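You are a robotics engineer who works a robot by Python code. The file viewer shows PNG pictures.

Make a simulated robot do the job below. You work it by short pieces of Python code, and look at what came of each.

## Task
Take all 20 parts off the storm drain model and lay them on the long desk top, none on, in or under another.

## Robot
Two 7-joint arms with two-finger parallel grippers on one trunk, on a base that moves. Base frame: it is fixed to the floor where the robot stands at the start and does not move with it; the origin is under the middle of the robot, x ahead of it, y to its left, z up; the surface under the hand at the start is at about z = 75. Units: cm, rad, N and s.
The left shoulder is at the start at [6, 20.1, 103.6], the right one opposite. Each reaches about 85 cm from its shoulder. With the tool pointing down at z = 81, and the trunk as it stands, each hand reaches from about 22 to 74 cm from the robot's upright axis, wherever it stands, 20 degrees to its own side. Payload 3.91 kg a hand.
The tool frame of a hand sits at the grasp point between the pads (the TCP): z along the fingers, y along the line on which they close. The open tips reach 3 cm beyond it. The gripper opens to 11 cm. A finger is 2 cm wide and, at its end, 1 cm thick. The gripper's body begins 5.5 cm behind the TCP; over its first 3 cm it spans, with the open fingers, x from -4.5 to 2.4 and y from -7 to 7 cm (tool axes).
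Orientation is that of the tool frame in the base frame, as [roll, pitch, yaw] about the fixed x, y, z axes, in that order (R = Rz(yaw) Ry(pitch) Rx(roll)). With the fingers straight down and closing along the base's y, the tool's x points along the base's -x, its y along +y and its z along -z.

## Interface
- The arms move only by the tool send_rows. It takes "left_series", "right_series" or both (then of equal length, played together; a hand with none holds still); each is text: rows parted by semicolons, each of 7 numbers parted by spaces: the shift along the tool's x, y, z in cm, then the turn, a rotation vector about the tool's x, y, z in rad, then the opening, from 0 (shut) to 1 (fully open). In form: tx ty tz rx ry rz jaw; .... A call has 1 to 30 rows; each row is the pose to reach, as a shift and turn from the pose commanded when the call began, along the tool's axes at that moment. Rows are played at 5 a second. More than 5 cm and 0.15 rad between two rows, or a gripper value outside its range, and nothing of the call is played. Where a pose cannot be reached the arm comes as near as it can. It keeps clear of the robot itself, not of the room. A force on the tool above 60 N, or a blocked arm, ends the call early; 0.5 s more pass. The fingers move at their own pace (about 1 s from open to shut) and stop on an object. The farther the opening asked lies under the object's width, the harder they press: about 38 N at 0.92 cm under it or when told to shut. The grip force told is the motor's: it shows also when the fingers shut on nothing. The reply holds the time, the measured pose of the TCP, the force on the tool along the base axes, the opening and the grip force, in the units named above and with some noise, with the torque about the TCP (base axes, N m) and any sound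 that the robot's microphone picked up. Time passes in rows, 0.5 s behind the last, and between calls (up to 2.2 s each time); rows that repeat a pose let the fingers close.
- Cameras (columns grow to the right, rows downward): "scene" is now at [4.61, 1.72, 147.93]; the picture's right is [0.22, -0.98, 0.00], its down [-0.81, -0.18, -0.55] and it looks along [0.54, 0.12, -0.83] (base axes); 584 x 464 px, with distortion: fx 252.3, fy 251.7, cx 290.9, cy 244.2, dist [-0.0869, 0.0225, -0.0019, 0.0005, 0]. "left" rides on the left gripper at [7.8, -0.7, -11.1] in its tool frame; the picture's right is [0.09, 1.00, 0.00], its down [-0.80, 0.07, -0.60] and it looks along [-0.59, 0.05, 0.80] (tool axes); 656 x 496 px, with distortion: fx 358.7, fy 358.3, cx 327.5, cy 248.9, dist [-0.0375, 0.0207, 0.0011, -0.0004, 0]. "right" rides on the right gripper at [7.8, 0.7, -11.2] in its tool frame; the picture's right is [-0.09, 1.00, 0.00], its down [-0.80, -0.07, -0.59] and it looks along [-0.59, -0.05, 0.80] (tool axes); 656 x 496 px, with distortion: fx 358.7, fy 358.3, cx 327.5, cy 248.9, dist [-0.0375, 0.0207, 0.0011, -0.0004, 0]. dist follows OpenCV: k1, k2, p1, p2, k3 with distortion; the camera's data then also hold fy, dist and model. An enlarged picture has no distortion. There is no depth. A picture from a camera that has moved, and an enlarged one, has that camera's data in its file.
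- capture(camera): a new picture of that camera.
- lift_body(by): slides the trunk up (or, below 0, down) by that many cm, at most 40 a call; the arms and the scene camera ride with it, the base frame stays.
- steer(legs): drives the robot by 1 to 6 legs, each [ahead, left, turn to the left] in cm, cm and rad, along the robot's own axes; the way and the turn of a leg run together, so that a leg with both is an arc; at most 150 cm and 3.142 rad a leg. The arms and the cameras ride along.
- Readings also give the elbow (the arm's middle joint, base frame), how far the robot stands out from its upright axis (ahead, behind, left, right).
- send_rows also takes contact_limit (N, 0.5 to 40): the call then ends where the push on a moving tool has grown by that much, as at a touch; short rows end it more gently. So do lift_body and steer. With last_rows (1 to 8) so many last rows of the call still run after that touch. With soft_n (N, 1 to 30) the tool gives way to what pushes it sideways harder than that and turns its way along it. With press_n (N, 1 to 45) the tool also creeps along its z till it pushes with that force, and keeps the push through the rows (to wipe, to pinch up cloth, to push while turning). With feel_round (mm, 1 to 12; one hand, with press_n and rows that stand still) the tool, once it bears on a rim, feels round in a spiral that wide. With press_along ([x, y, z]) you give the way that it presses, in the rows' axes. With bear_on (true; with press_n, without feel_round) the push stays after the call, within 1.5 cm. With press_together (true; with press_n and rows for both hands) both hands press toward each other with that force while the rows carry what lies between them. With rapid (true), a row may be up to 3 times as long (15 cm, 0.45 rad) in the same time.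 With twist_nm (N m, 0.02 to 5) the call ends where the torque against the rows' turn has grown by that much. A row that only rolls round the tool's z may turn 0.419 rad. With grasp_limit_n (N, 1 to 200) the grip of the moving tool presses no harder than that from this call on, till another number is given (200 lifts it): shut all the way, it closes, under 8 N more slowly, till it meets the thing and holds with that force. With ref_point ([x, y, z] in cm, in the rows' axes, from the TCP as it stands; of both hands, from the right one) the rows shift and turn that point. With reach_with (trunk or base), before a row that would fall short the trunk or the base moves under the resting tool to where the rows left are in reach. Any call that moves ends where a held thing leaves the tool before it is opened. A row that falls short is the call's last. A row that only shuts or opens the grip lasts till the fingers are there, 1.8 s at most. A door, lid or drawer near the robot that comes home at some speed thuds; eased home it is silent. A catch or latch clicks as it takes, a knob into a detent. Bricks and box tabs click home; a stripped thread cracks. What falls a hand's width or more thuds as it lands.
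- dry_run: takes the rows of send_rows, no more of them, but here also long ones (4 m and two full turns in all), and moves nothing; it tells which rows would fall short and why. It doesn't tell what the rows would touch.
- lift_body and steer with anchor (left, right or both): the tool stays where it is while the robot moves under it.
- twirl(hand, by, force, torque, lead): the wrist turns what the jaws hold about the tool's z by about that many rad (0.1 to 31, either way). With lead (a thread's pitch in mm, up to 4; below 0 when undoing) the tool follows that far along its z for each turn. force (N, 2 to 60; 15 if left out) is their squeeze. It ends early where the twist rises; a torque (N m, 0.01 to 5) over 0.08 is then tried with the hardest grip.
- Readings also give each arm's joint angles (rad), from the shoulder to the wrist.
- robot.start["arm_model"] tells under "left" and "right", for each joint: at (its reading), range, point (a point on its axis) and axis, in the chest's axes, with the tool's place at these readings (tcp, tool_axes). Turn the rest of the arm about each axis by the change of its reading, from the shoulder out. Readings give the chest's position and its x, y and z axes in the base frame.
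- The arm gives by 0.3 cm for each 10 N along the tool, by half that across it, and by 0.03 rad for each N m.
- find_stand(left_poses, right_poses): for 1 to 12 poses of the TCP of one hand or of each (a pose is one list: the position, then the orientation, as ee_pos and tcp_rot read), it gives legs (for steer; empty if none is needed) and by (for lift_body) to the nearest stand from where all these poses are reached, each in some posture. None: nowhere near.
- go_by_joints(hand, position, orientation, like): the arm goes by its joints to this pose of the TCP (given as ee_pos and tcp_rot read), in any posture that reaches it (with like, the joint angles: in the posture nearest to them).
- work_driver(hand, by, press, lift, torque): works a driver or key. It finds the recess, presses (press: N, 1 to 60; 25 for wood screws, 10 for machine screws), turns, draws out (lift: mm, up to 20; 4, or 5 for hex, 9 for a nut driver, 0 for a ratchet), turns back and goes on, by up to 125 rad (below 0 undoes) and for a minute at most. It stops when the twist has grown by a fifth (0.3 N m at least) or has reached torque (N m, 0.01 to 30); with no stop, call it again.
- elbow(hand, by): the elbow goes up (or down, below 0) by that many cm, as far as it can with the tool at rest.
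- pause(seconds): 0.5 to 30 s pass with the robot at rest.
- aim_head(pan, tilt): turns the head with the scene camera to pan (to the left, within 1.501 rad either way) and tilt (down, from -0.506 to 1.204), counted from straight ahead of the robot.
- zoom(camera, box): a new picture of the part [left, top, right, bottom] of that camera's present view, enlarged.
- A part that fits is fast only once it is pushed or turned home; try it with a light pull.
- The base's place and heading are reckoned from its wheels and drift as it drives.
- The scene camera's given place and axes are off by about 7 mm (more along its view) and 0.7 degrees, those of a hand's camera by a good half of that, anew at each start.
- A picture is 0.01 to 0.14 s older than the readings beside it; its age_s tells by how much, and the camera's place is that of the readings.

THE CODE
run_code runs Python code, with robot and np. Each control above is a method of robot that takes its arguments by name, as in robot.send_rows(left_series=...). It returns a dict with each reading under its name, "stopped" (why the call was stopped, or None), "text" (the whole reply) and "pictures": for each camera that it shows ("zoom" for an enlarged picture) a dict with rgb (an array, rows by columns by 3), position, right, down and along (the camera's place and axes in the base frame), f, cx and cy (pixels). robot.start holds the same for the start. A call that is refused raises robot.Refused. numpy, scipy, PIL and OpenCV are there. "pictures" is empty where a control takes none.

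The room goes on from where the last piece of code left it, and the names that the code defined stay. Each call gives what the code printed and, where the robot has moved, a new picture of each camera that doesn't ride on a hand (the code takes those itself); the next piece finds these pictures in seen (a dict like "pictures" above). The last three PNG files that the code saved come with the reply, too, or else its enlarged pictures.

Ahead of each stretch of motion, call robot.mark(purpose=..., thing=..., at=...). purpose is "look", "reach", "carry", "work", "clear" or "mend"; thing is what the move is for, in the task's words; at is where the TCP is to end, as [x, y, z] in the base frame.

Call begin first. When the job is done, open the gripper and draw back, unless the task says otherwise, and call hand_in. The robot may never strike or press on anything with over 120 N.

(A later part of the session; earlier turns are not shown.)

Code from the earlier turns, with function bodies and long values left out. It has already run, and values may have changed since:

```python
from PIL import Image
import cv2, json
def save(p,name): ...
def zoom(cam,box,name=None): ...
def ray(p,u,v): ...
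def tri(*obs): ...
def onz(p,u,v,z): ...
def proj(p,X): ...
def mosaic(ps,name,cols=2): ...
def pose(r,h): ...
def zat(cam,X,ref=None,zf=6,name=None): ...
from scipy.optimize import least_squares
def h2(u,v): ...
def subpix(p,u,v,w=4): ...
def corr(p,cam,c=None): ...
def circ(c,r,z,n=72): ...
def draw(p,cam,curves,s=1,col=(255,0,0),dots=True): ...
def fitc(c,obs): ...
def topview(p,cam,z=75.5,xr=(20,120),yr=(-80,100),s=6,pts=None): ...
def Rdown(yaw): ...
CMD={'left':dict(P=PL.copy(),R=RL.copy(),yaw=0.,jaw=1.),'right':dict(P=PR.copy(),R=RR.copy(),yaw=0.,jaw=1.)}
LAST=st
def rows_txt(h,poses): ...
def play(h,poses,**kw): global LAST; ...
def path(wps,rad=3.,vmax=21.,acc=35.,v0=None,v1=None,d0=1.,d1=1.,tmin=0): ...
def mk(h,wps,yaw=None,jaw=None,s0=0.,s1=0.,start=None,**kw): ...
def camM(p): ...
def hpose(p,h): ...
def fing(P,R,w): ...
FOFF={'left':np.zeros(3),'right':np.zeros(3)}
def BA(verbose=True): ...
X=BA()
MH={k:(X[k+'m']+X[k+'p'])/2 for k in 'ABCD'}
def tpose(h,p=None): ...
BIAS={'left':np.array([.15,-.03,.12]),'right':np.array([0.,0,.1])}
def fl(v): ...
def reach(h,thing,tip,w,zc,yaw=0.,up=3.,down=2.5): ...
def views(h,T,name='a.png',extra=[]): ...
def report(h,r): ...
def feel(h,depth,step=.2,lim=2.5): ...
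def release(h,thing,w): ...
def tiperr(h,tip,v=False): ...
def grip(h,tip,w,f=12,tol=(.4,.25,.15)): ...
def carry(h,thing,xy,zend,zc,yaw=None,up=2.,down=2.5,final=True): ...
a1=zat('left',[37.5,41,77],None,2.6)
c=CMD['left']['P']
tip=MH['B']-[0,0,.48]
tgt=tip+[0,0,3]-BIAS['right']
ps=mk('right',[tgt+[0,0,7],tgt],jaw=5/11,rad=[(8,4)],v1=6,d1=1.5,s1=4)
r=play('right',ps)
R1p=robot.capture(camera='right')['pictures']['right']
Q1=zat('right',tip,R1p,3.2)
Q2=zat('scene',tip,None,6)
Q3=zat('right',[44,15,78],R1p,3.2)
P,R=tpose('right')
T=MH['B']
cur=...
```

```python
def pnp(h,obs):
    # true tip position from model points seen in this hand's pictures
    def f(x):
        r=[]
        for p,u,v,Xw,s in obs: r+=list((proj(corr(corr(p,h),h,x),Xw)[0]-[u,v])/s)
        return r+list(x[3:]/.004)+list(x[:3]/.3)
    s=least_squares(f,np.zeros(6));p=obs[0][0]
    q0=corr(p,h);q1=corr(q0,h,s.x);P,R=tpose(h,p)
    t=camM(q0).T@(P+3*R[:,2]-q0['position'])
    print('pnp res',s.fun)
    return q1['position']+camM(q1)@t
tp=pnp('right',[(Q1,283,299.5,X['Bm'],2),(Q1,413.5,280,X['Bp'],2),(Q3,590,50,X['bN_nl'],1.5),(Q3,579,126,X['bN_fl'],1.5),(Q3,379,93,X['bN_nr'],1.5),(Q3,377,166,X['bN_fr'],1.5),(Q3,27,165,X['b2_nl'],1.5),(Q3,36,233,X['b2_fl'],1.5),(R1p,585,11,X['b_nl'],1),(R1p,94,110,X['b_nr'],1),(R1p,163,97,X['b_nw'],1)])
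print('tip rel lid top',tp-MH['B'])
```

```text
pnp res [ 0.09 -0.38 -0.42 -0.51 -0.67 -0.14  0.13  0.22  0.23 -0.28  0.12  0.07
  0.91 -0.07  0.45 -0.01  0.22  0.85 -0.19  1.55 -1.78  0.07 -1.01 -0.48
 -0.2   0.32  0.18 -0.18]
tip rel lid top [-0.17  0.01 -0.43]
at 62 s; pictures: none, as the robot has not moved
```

```python
BIAS['right']=np.array([-.15,-.08,.08])
h='right'
r=grip(h,tip,3.2)
assert 2.9<r[h+'_grip_width']<3.25
r=carry(h,'lid of the near right manhole',(46,-44),79.6,zc=94,final=False)
assert not r['stopped'] and 2.9<r[h+'_grip_width']<3.25
r=feel(h,1.4)
assert r['stopped']
a1=zat(h,[46,-44,76.5],None,2.6)
release(h,'lid of the near right manhole',5)
tip=MH['D']-[0,0,.5]
r,e=reach(h,'lid of the far right manhole',tip,5,zc=93.5)
views(h,tip,extra=[a1])
```

```text
[-0.24 -0.05 -0.06] [-0.34 -0.09 -0.03] [-0.15  0.    0.03]
right t 64.3 pos [46.29  7.7  90.23] err [-0.18 -0.07  0.03] rot [-0.21  0.11 -0.09] F [0.0, 0.4, -0.1] w 3.03 g 9.9 stop  []
[-0.17  0.05 -0.07] [-0.34 -0.08  0.06] [-0.15  0.    0.03]
tip err [-0.23 -0.01  0.  ]
right t 69.2 pos [ 45.85 -44.16  79.67] err [-0.15 -0.16  0.07] rot [-0.15  0.11 -0.09] F [0.0, -0.1, -0.3] w 3.03 g 10.1 stop  []
19 rows; true [ 45.89 -44.23  79.7 ]
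right t 70.8 pos [ 45.71 -44.16  78.94] err [-0.29 -0.16  0.74] rot [-0.03  0.17 -0.09] F [0.3, 0.2, 0.3] w 3.03 g 10.2 stop stopped in row 5 (right hand): the force on the tool changed by as much as  []
true [ 45.81 -44.21  79.09]
right t 71.5 pos [ 45.76 -44.    79.1 ] err [-0.24  0.    0.16] rot [-0.03  0.17 -0.09] F [-0.8, 0.2, -0.7] w 4.98 g 0.0 stop  []
right t 76.7 pos [56.27  8.52 88.15] err [-0.32 -0.16 -0.07] rot [-0.03  0.17 -0.09] F [-0.7, 0.4, 0.3] w 4.98 g 0.0 stop  []
20 rows; tip err [-0.15 -0.06 -0.12] true-read [ 0.08  0.08 -0.09]
a.png 502 656
at 77 s; pictures: scene, a.png
```

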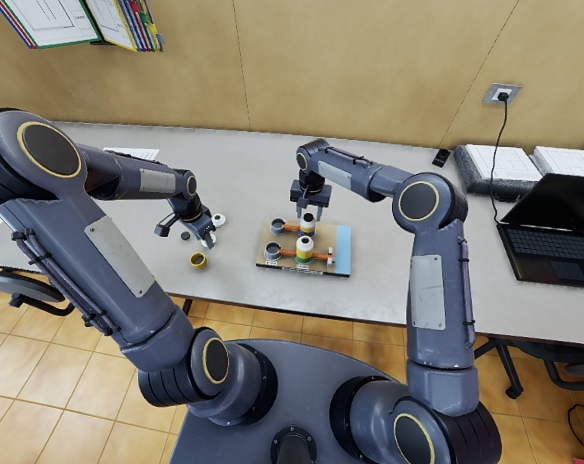

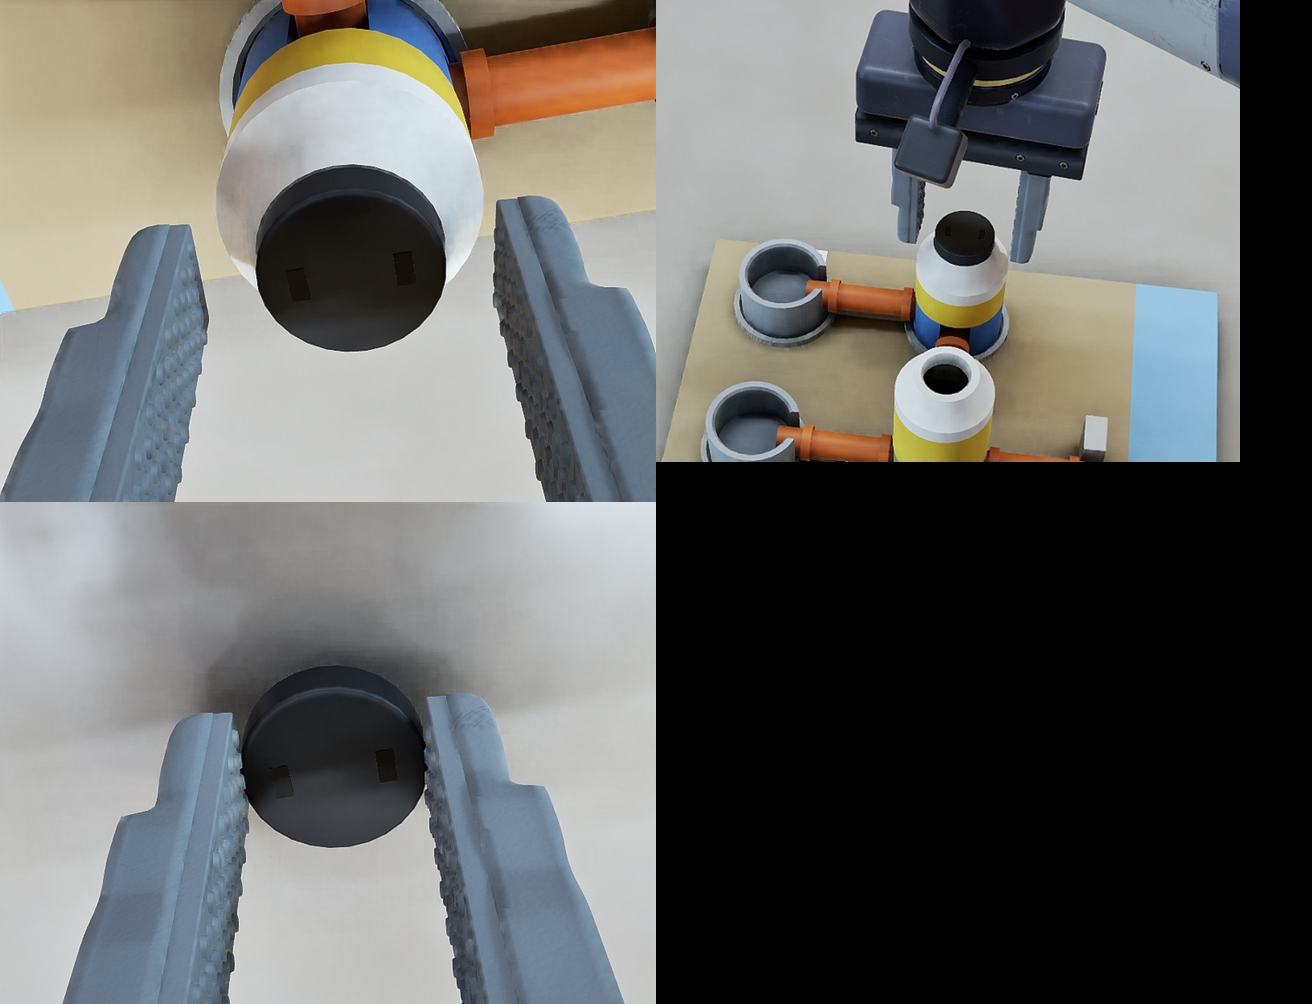

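```python
CMD[h]['P']=CMD[h]['P']+[-.22,-.11,-.03];BIAS[h]=np.array([.08,.06,.09]);FOFF[h]=FOFF[h]+[-.04,.04,-.08]
def held(r,w): assert not r['stopped'] and w-.33<r[h+'_grip_width']<w+.08, (r['stopped'],r[h+'_grip_width'])
r=grip(h,tip,3.2);held(r,3.2)
r=carry(h,'lid of the far right manhole',(53.5,-44),78.95,zc=92.5);held(r,3.2)
a1=zat(h,[53.5,-44,76.5],None,2.6)
release(h,'lid of the far right manhole',5)
tip=MH['B']-[0,0,2.9]
r,e=reach(h,'cone of the near right manhole',tip,6.8,zc=94,down=3.5)
views(h,tip,extra=[a1])
```

```text
[-0.05  0.04 -0.15] [-0.1  -0.02 -0.06] [ 0.01  0.03 -0.02]
right t 78.8 pos [56.31  8.51 88.11] err [-0.06 -0.06 -0.08] rot [ 0.09  0.34 -0.15] F [-0.2, -0.9, 0.1] w 3.08 g 10.4 stop  []
[-0.08 -0.02 -0.17] [-0.07 -0.02 -0.1 ] [ 0.01  0.03 -0.02]
tip err [-0.05 -0.01 -0.1 ]
right t 84.1 pos [ 53.5  -43.97  78.88] err [ 0.    0.03 -0.07] rot [-0.32  0.29 -0.09] F [0.9, -0.4, -0.2] w 3.08 g 10.3 stop  []
21 rows; true [ 53.56 -43.9   78.97]
right t 84.8 pos [ 53.48 -44.02  78.9 ] err [-0.02 -0.02 -0.05] rot [-0.21  0.4  -0.15] F [0.2, 0.0, -0.5] w 4.96 g 0.1 stop  []
right t 89.7 pos [46.36  7.74 87.6 ] err [-0.03  0.11 -0.14] rot [ 0.15  0.29 -0.21] F [0.5, -0.3, -0.7] w 6.88 g 0.1 stop  []
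19 rows; tip err [-0.07  0.08 -0.12] true-read [-0.02  0.04  0.04]
a.png 502 656
at 90 s; pictures: scene, a.png
```

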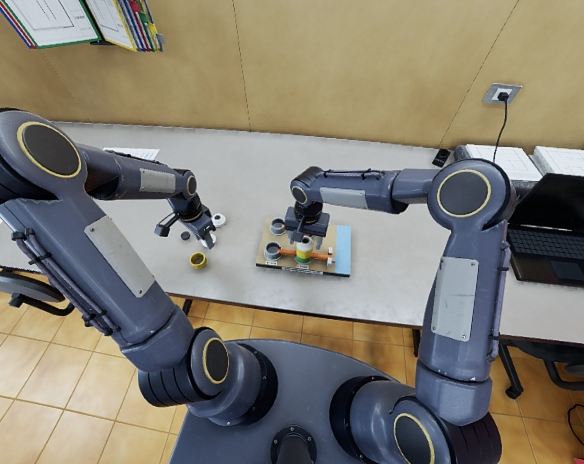

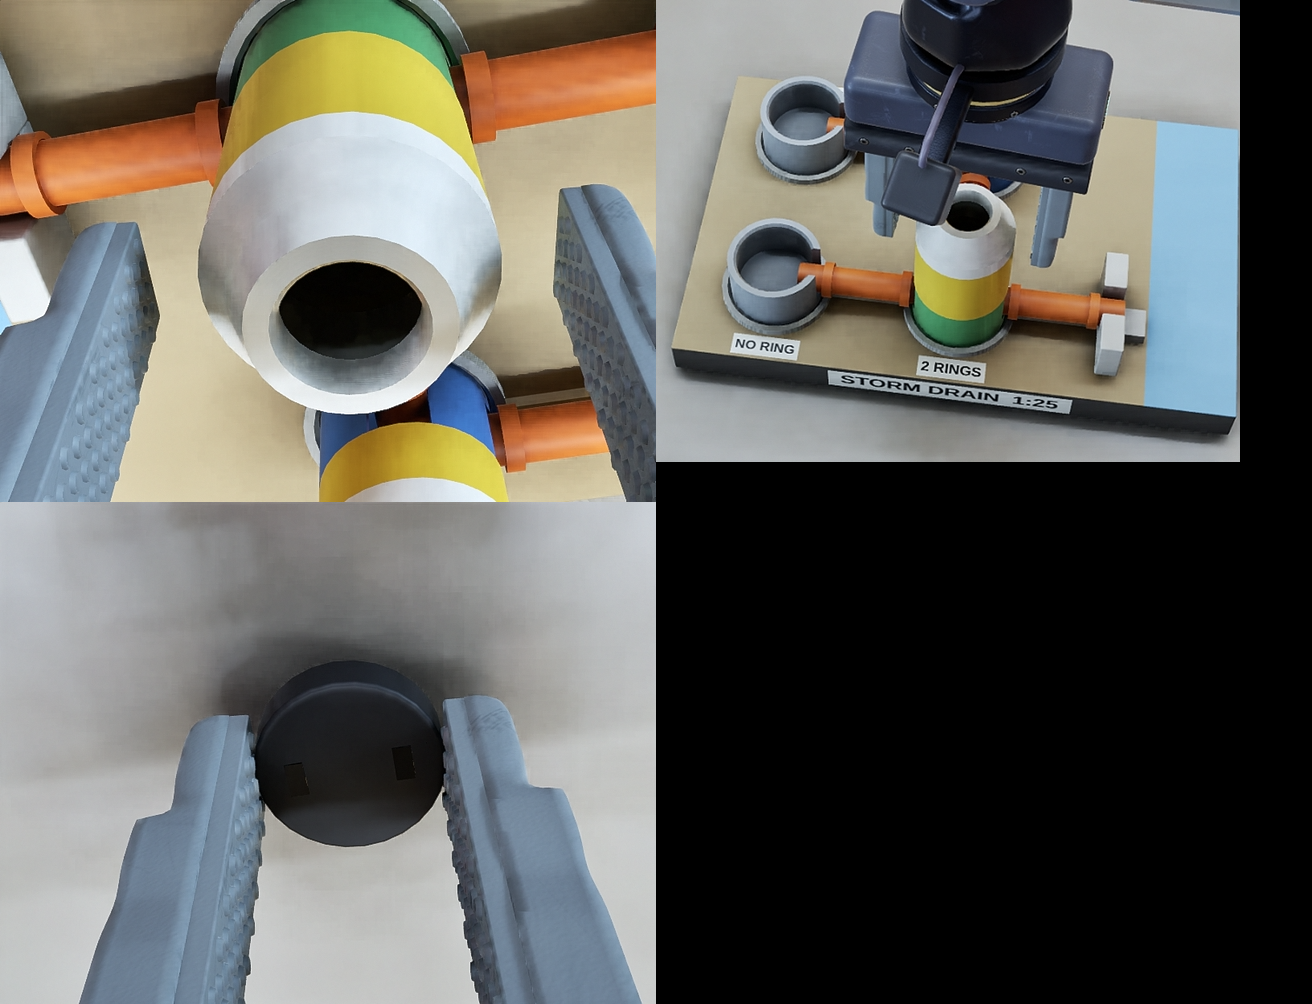

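```python
def labcorners(h,pre,ref):
    names=[pre+s for s in ('_nl','_fl','_fr','_nr')];W=np.array([X[n] for n in names])
    p=zat(h,W.mean(0),ref,5);uv=proj(corr(p,h),W)
    if (uv<8).any() or (uv[:,0]>648).any() or (uv[:,1]>494).any(): return [],p
    im=p['rgb'].astype(int);m=((im.min(2)>185)&(np.abs(im[...,0]-im[...,2])<22)).astype(np.uint8)
    roi=cv2.dilate(cv2.fillPoly(np.zeros_like(m),[uv.astype(np.int32)],1),np.ones((35,35),np.uint8))
    cs,_=cv2.findContours(m*roi,cv2.RETR_EXTERNAL,cv2.CHAIN_APPROX_NONE)
    c=max(cs,key=cv2.contourArea);ap=cv2.approxPolyDP(cv2.convexHull(c),10,True)[:,0].astype(float)
    out=[]
    for w,q in zip(W,uv):
        k=np.argmin(np.linalg.norm(ap-q,axis=1))
        if np.linalg.norm(ap[k]-q)<25: out.append((p,ap[k][0],ap[k][1],w,2.5))
    return out,p
ref=robot.capture(camera=h)['pictures'][h]
o1,p1=labcorners(h,'b2',ref);o2,p2=labcorners(h,'bN',ref);print(len(o1),len(o2))
Q=zat(h,tip,ref,2.6);T=MH['B']
# cone-top rim and band edge points read from the last picture
pts=[(350,236,1.65,-.7),(350,414,1.65,-.7),(242,325,1.65,-.7),(459,325,1.65,-.7),(198,265,2.49,-2.33),(503,265,2.49,-2.33),(350,112,2.49,-3.18)]
def f(x):
    q=corr(corr(Q,h),h,x[:6]);r=[(np.linalg.norm(onz(q,u,v,T[2]+dz)[:2]-T[:2])-(x[6] if rr<2 else rr))/.02 for u,v,rr,dz in pts]
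    for p,u,v,Xw,s in o1+o2: r+=list((proj(corr(corr(p,h),h,x[:6]),Xw)[0]-[u,v])/s)
    return r+list(x[3:6]/.004)+list(x[:3]/.3)
s=least_squares(f,np.r_[np.zeros(6),1.65]);q0=corr(Q,h);q1=corr(q0,h,s.x[:6]);P,R=tpose(h,Q)
print(s.fun,s.x[6]);print('tip rel lid top',q1['position']+camM(q1)@(camM(q0).T@(P+3*R[:,2]-q0['position']))-T)
```

```text
3 4
[ 0.56 -0.66  0.53 -0.43  1.    1.57 -0.48  0.65 -1.83  0.26  0.57 -0.5
 -0.35  0.1  -1.41 -0.3   0.86 -0.12  0.77 -0.6   0.3   1.14 -0.79 -1.05
  0.06  1.06  0.17] 1.6393024536147602
tip rel lid top [ 0.08  0.04 -2.98]
at 90 s; pictures: 224_zoom.png, 225_zoom.png, 226_zoom.png
```

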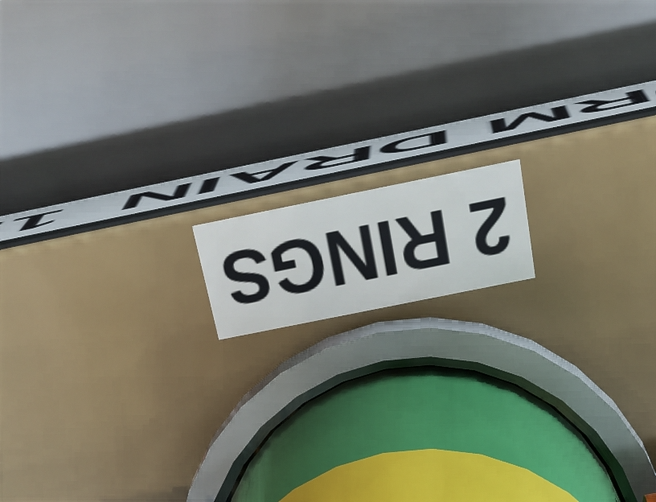

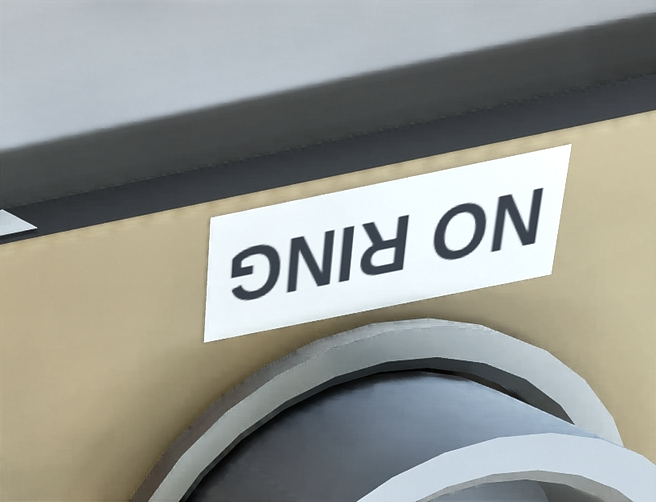

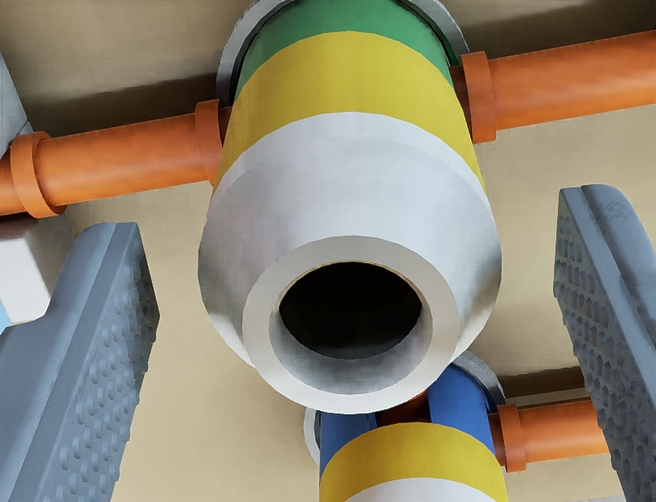

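```python
r=grip(h,tip,5);held(r,5)
CMD[h]['P']=CMD[h]['P']+[0,0,-.08]
r=carry(h,'cone of the near right manhole',(42,-35),78.9,zc=92);held(r,5)
a1=zat(h,[42,-35,77],None,2.6)
release(h,'cone of the near right manhole',6.8)
tip=MH['D']-[0,0,2.9]
r,e=reach(h,'cone of the far right manhole',tip,6.8,zc=92.5,down=3.5,up=3.5)
views(h,tip,extra=[a1])
```

```text
[-0.14  0.1  -0.19] [-0.05  0.12 -0.14] [0. 0. 0.]
right t 91.7 pos [46.32  7.78 87.6 ] err [-0.07  0.15 -0.14] rot [-0.09  0.29  0.21] F [0.1, 1.1, -0.5] w 4.91 g 10.6 stop  []
[-0.19  0.14 -0.19] [-0.09  0.15 -0.14] [0. 0. 0.]
tip err [-0.11  0.11 -0.12]
right t 96.3 pos [ 42.   -35.03  78.84] err [ 0.   -0.03 -0.06] rot [-0.03  0.29  0.21] F [-0.2, -1.0, -1.5] w 4.91 g 10.3 stop  []
19 rows; true [ 42.15 -34.97  78.95]
right t 97.1 pos [ 41.98 -35.04  78.88] err [-0.02 -0.04 -0.02] rot [-0.09  0.34  0.21] F [-0.2, 0.1, 1.0] w 6.82 g 0.0 stop  []
right t 101.8 pos [56.17  8.46 85.83] err [-0.19 -0.08  0.02] rot [-0.15  0.06  0.03] F [0.6, 0.0, 0.0] w 6.82 g 0.0 stop  []
18 rows; tip err [-0.09 -0.07  0.02] true-read [0.22 0.05 0.1 ]
a.png 502 656
at 102 s; pictures: scene, a.png
```

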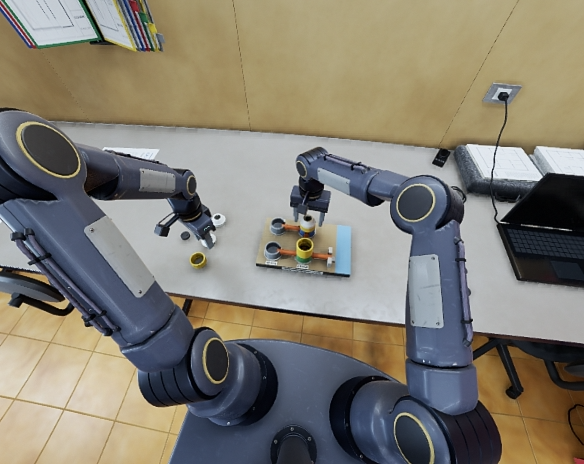

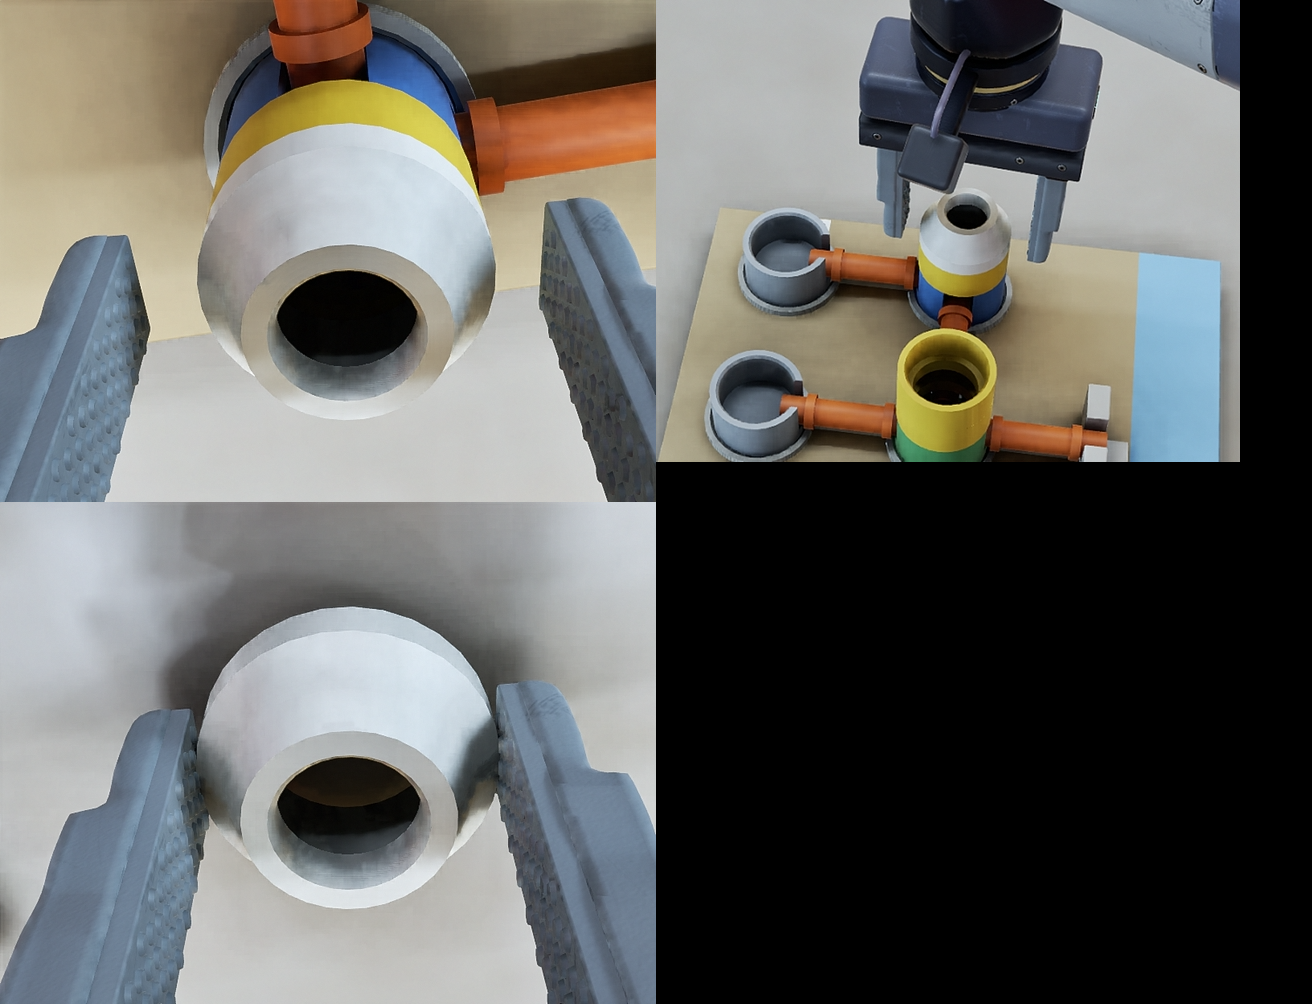

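```python
r=grip(h,tip,5);held(r,5)
r=carry(h,'cone of the far right manhole',(50,-35),78.98,zc=90.5);held(r,5)
a1=zat(h,[50,-35,77],None,2.6)
release(h,'cone of the far right manhole',6.8)
tip=MH['B']-[0,0,4.55]
r,e=reach(h,'upper ring of the near right manhole',tip,6.8,zc=91.5,down=2.8,up=3.5)
views(h,tip,extra=[a1])
```

```text
[-0.05 -0.1   0.04] [-0.19 -0.09  0.02] [0. 0. 0.]
right t 103.8 pos [56.21  8.43 85.88] err [-0.15 -0.11  0.07] rot [-0.15  0.11  0.03] F [-0.2, -0.7, -0.3] w 4.91 g 11.2 stop  []
[-0.14 -0.11  0.03] [-0.15 -0.12  0.07] [0. 0. 0.]
tip err [-0.11 -0.08  0.04]
right t 108.5 pos [ 50.01 -34.98  79.03] err [0.01 0.02 0.05] rot [-0.03  0.11  0.03] F [0.6, 0.4, 0.2] w 4.91 g 11.0 stop  []
19 rows; true [ 49.94 -34.94  79.1 ]
right t 109.5 pos [ 49.98 -34.91  78.97] err [-0.02  0.09 -0.01] rot [-0.03  0.29  0.03] F [0.1, -0.3, 0.4] w 6.8 g 0.1 stop  []
right t 113.9 pos [46.41  7.63 86.2 ] err [0.02 0.   0.11] rot [-0.09  0.29  0.03] F [0.7, 0.1, 0.0] w 6.8 g 0.0 stop  []
17 rows; tip err [0.05 0.01 0.06] true-read [0.19 0.09 0.03]
a.png 502 656
at 114 s; pictures: scene, a.png
```

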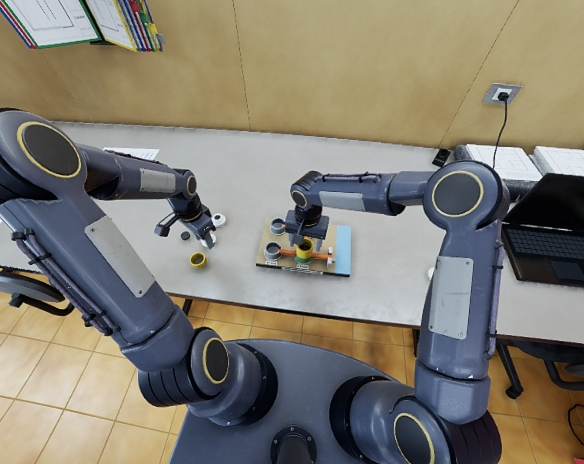

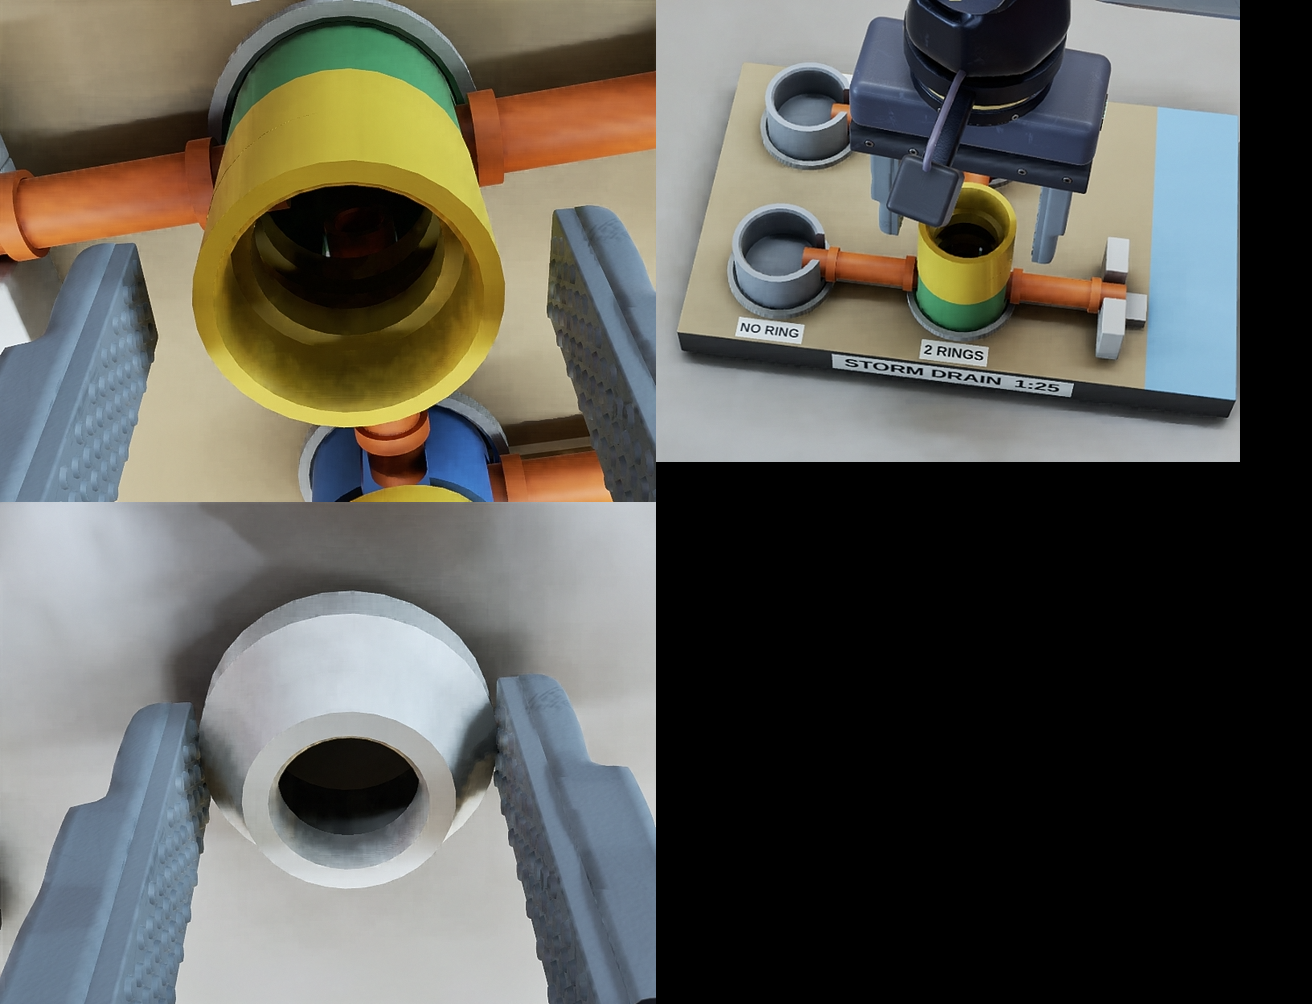

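```python
r=grip(h,tip,5,tol=(.4,.25,.3));held(r,5)
r=carry(h,'upper ring of the near right manhole',(58,-35),79.27,zc=90.5,down=3);held(r,5)
a1=zat(h,[58,-35,77],None,2.6)
release(h,'upper ring of the near right manhole',6.8)
a2=zat(h,[58,-35,77],None,2.6)
tip=MH['B']-[0,0,6.52]
r,e=reach(h,'lower ring of the near right manhole',tip,6.8,zc=89.5,down=2.8,up=3.5)
views(h,tip,extra=[a1,a2])
```

```text
[0.12 0.03 0.05] [ 0.   -0.    0.11] [0. 0. 0.]
right t 115.9 pos [46.39  7.65 86.11] err [-0.    0.02  0.02] rot [-0.44  0.34  0.09] F [-0.3, 0.5, 1.9] w 4.93 g 11.2 stop  []
[ 0.03 -0.01  0.18] [-0.02  0.    0.02] [0. 0. 0.]
tip err [ 0.   -0.    0.08]
right t 120.0 pos [ 57.95 -34.91  79.36] err [-0.05  0.09  0.09] rot [-0.44  0.34  0.09] F [0.9, -0.1, -0.4] w 4.92 g 10.7 stop  []
19 rows; true [ 58.07 -34.95  79.39]
right t 121.2 pos [ 57.98 -34.95  79.41] err [-0.02  0.05  0.14] rot [-0.26 -0.17  0.15] F [0.1, 0.2, 0.1] w 6.82 g 0.1 stop  []
right t 125.5 pos [46.46  7.87 84.11] err [ 0.07  0.24 -0.01] rot [-0.03  0.06  0.09] F [0.1, -0.7, -0.6] w 6.82 g 0.1 stop  []
17 rows; tip err [ 0.    0.12 -0.07] true-read [-0.03 -0.09 -0.07]
a.png 502 656
at 126 s; pictures: scene, a.png
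```

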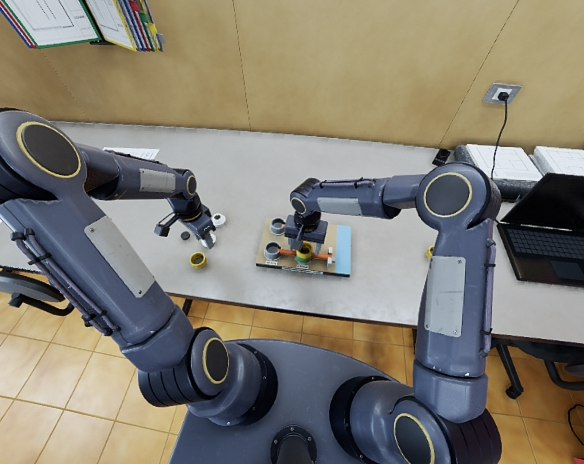

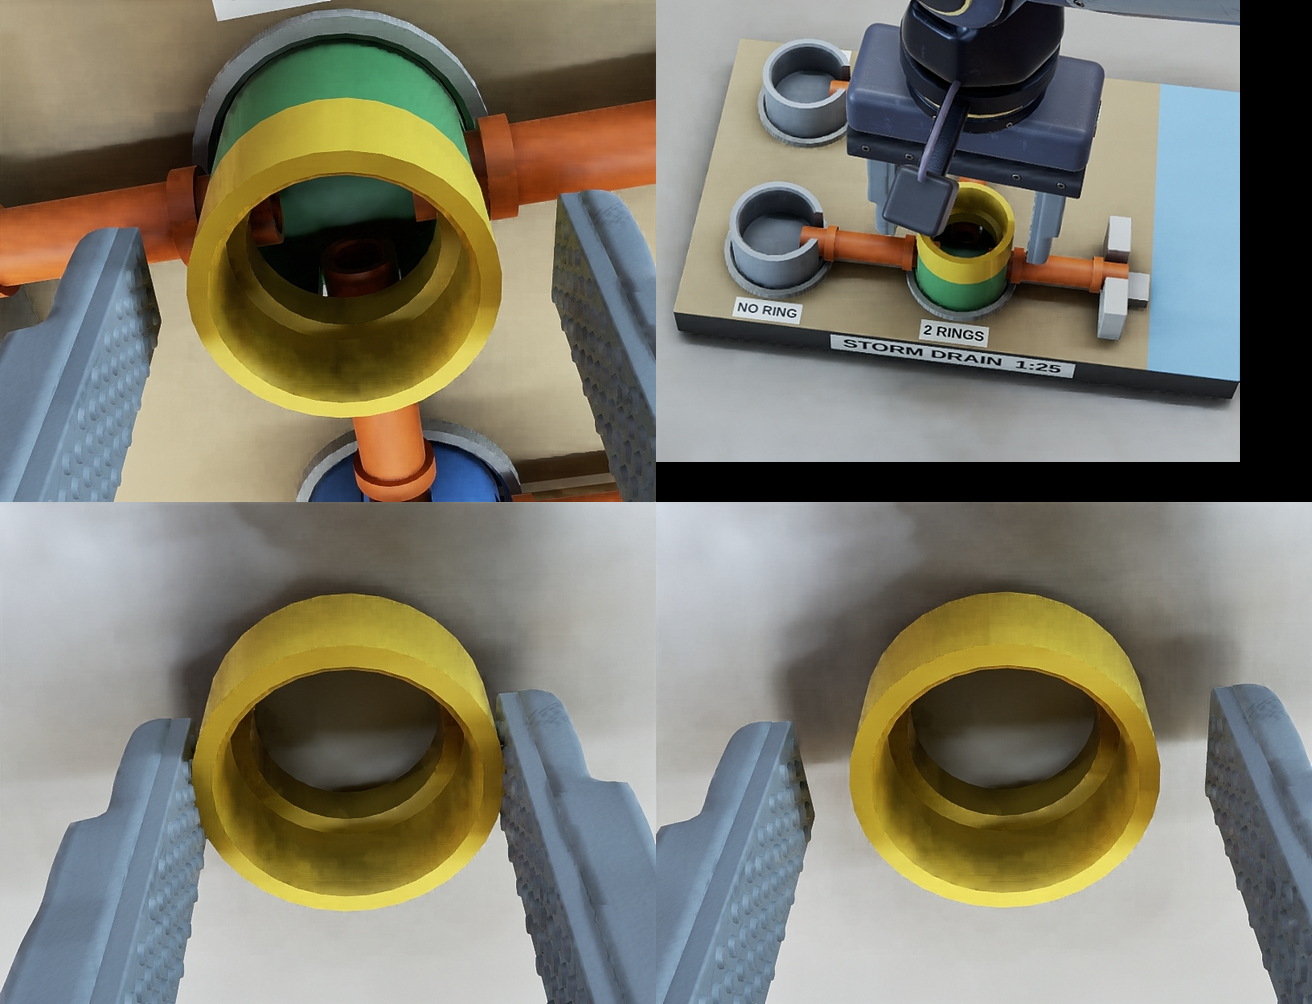

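```python
r=grip(h,tip,5,tol=(.4,.25,.3));held(r,5)
r=carry(h,'lower ring of the near right manhole',(42,-25.5),79.22,zc=89,down=3);held(r,5)
a1=zat(h,[42,-25.5,77],None,2.6)
release(h,'lower ring of the near right manhole',6.8)
tip=MH['D']-[0,0,4.55]
r,e=reach(h,'ring of the far right manhole',tip,6.8,zc=89.5,down=2.8,up=3.5)
RD=robot.capture(camera=h)['pictures'][h]
V1=zat(h,[52,8.2,79],RD,2.6);V2=zat('scene',[49,9,79],None,6);V3=zat(h,[56,13.6,79],RD,2.6)
mosaic([V1,V2,V3,a1],'a.png')
```

```text
[-0.05  0.1  -0.17] [ 0.06  0.24 -0.01] [0. 0. 0.]
right t 127.6 pos [46.47  7.82 84.1 ] err [ 0.08  0.19 -0.02] rot [-0.32 -0.17 -0.03] F [-0.2, -0.5, 0.5] w 4.9 g 10.5 stop  []
[0.08 0.06 0.02] [ 0.09  0.18 -0.02] [0. 0. 0.]
tip err [0.06 0.08 0.  ]
right t 131.3 pos [ 41.92 -25.64  79.22] err [-0.08 -0.14  0.  ] rot [-0.26  0.17  0.02] F [0.5, 0.3, 0.4] w 4.9 g 10.0 stop  []
16 rows; true [ 42.15 -25.61  79.34]
right t 132.0 pos [ 41.9  -25.65  79.27] err [-0.1  -0.15  0.05] rot [-0.26  0.29  0.02] F [-0.6, -0.5, -0.2] w 6.82 g 0.1 stop  []
right t 135.5 pos [56.39  8.61 84.08] err [ 0.03  0.07 -0.08] rot [-0.26  0.29  0.02] F [-0.3, -0.4, 0.0] w 6.82 g 0.1 stop  []
15 rows; tip err [-0.02 -0.02 -0.05] true-read [-0.01 -0.09  0.11]
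a.png 502 656
at 135 s; pictures: scene, a.png
```

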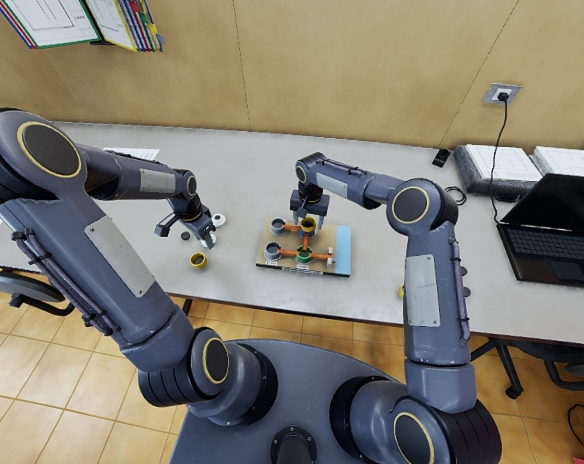

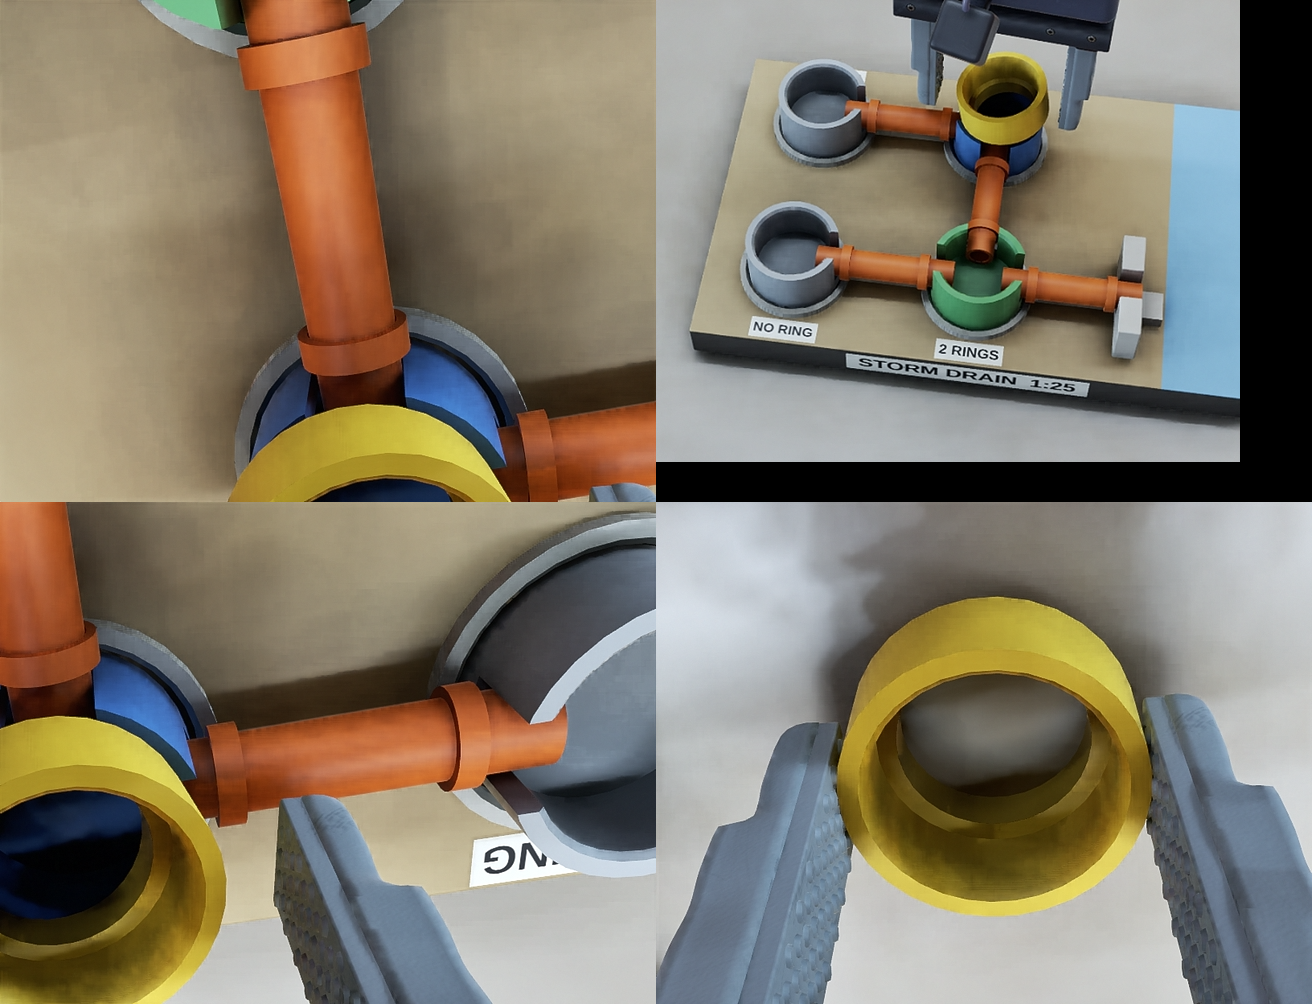

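```python
W1=zat(h,tip,RD,2.4);W2=zat('scene',tip,None,6)
T=MH['D'];P,R=tpose(h)
cur=[circ(T,2.5,T[2]-3.18),circ(T,2.5,T[2]-5.18)]
Image.fromarray(draw(W1,h,cur,s=2)).save('a.png')
im=draw(W2,'scene',cur,s=4)[4*120:4*350,4*170:4*450];Image.fromarray(im).save('b.png')
LL=robot.capture(camera='left')['pictures']['left'];print(proj(LL,tip))
```

```text
[[114.09 414.01]]
at 135 s; pictures: a.png, b.png
```

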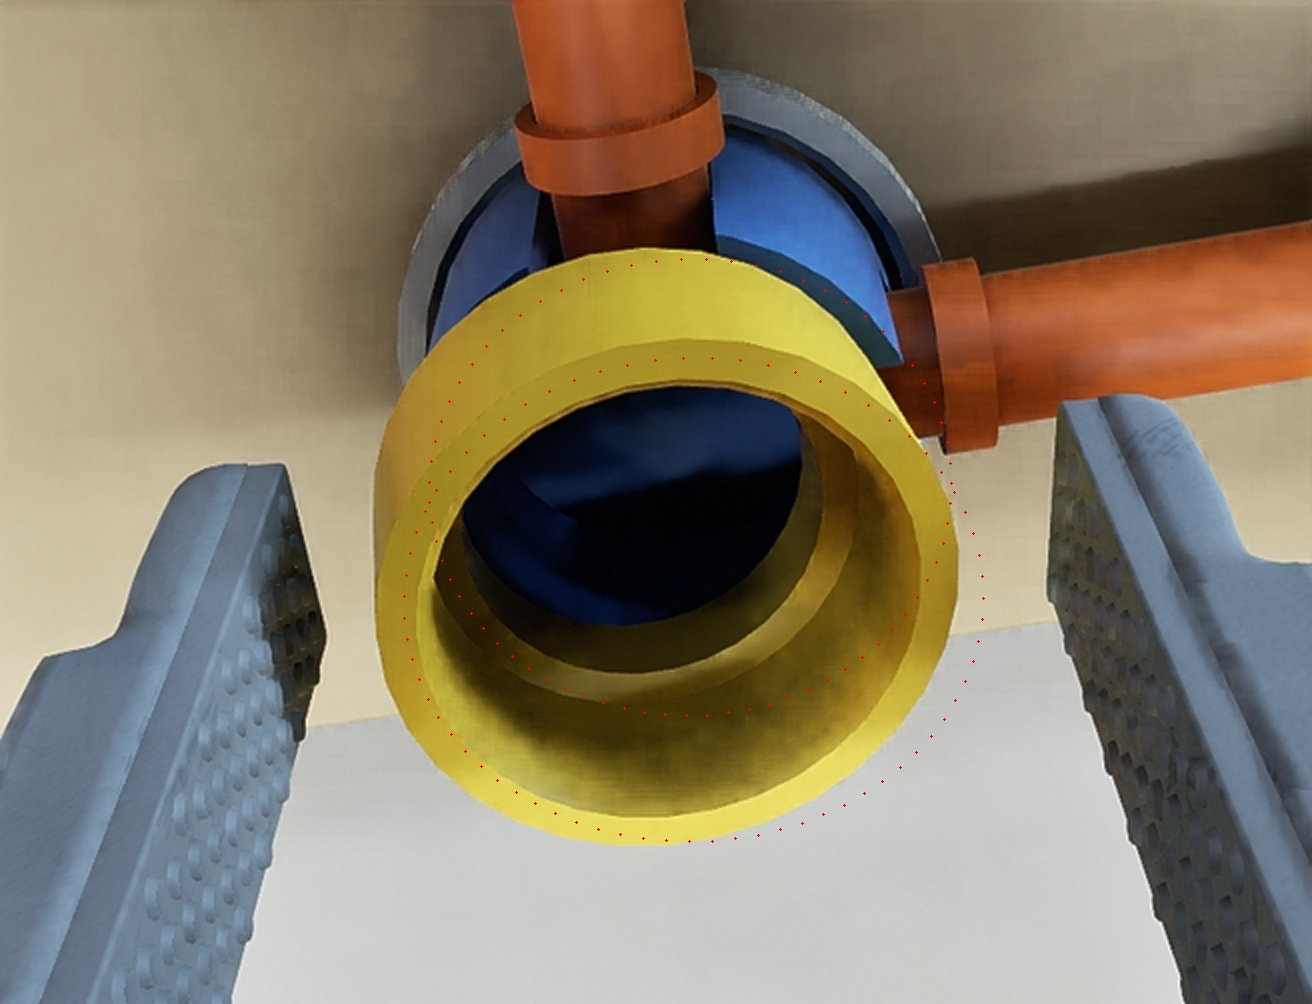

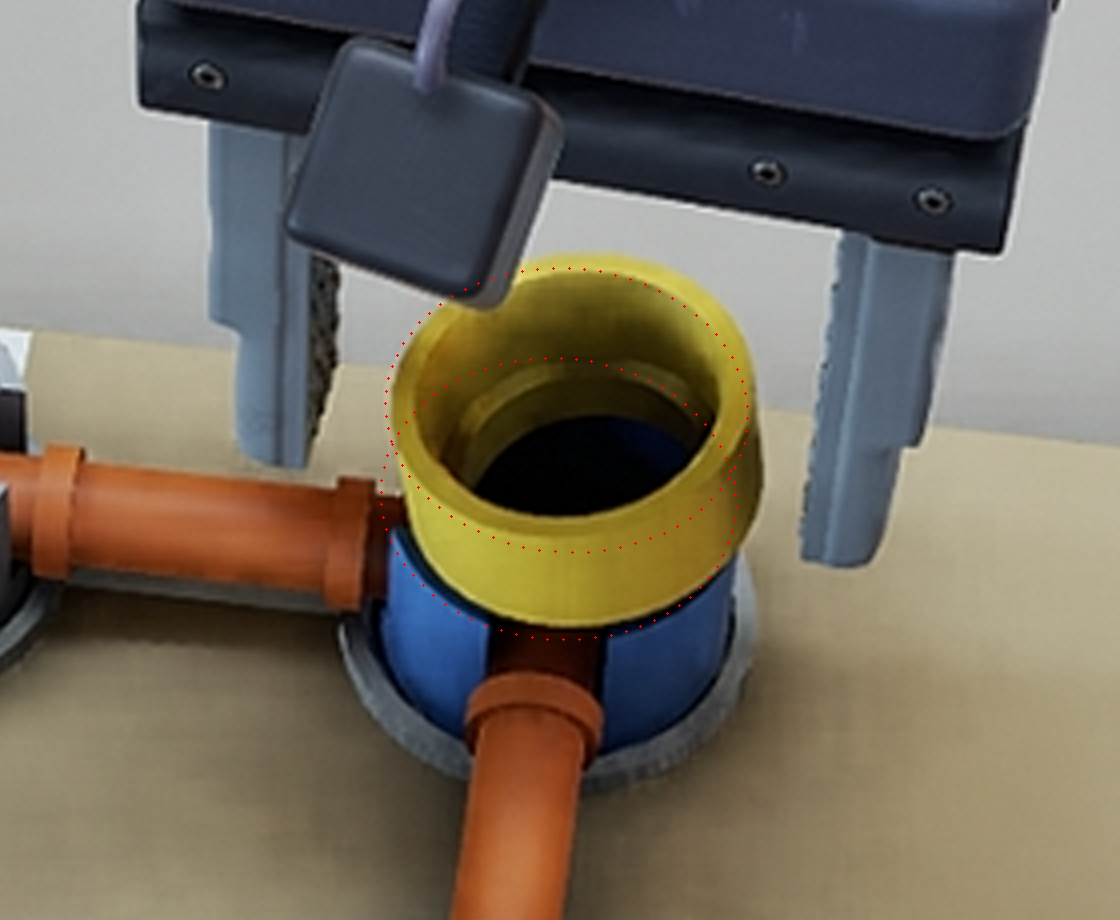

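```python
r=grip(h,tip,5,tol=(.4,.25,.3))
W1=zat(h,tip,None,2.4);W2=zat('scene',tip,None,6)
Image.fromarray(draw(W1,h,cur,s=2)).save('a.png')
im=draw(W2,'scene',cur,s=4)[4*120:4*350,4*170:4*450];Image.fromarray(im).save('b.png')
# pipes: overlay a model
ex=(MH['C']+MH['D']-MH['A']-MH['B'])*[1,1,0];ex/=np.linalg.norm(ex);ey=np.array([-ex[1],ex[0],0]);BY=np.arctan2(ex[1],ex[0]);print(BY)
print('BD collar ends',tri((V1,240,65),(V2,341,226)),tri((V1,369,42),(V2,314,222)),tri((V1,299,350),(V2,353,168)),tri((V1,409,330),(V2,320,164)))
print('CD collars',tri((V3,227,272),(V2,292,124)),tri((V3,465,234),(V2,217,116)))
```

```text
[-0.08 -0.09 -0.06] [ 0.02  0.06 -0.08] [0. 0. 0.]
right t 137.7 pos [56.33  8.77 84.2 ] err [-0.03  0.23  0.04] rot [-0.26  0.29  0.02] F [-0.1, 0.0, 1.6] w 4.89 g 10.7 stop  []
[-0.04  0.1  -0.02] [-0.04  0.22  0.04] [0. 0. 0.]
tip err [-0.03  0.12  0.01]
0.09111629046291071
BD collar ends (array([49.45,  6.84, 79.53]), [0.4, 0.4]) (array([49.29,  8.53, 79.75]), [0.6, 0.6]) (array([54.05,  7.  , 78.52]), [0.46, 0.46]) (array([53.55,  8.93, 79.21]), [0.53, 0.53])
CD collars (array([55.61, 11.01, 80.04]), [0.57, 0.57]) (array([54.43, 14.77, 81.43]), [0.4, 0.4])
at 138 s; pictures: scene, a.png, b.png
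```

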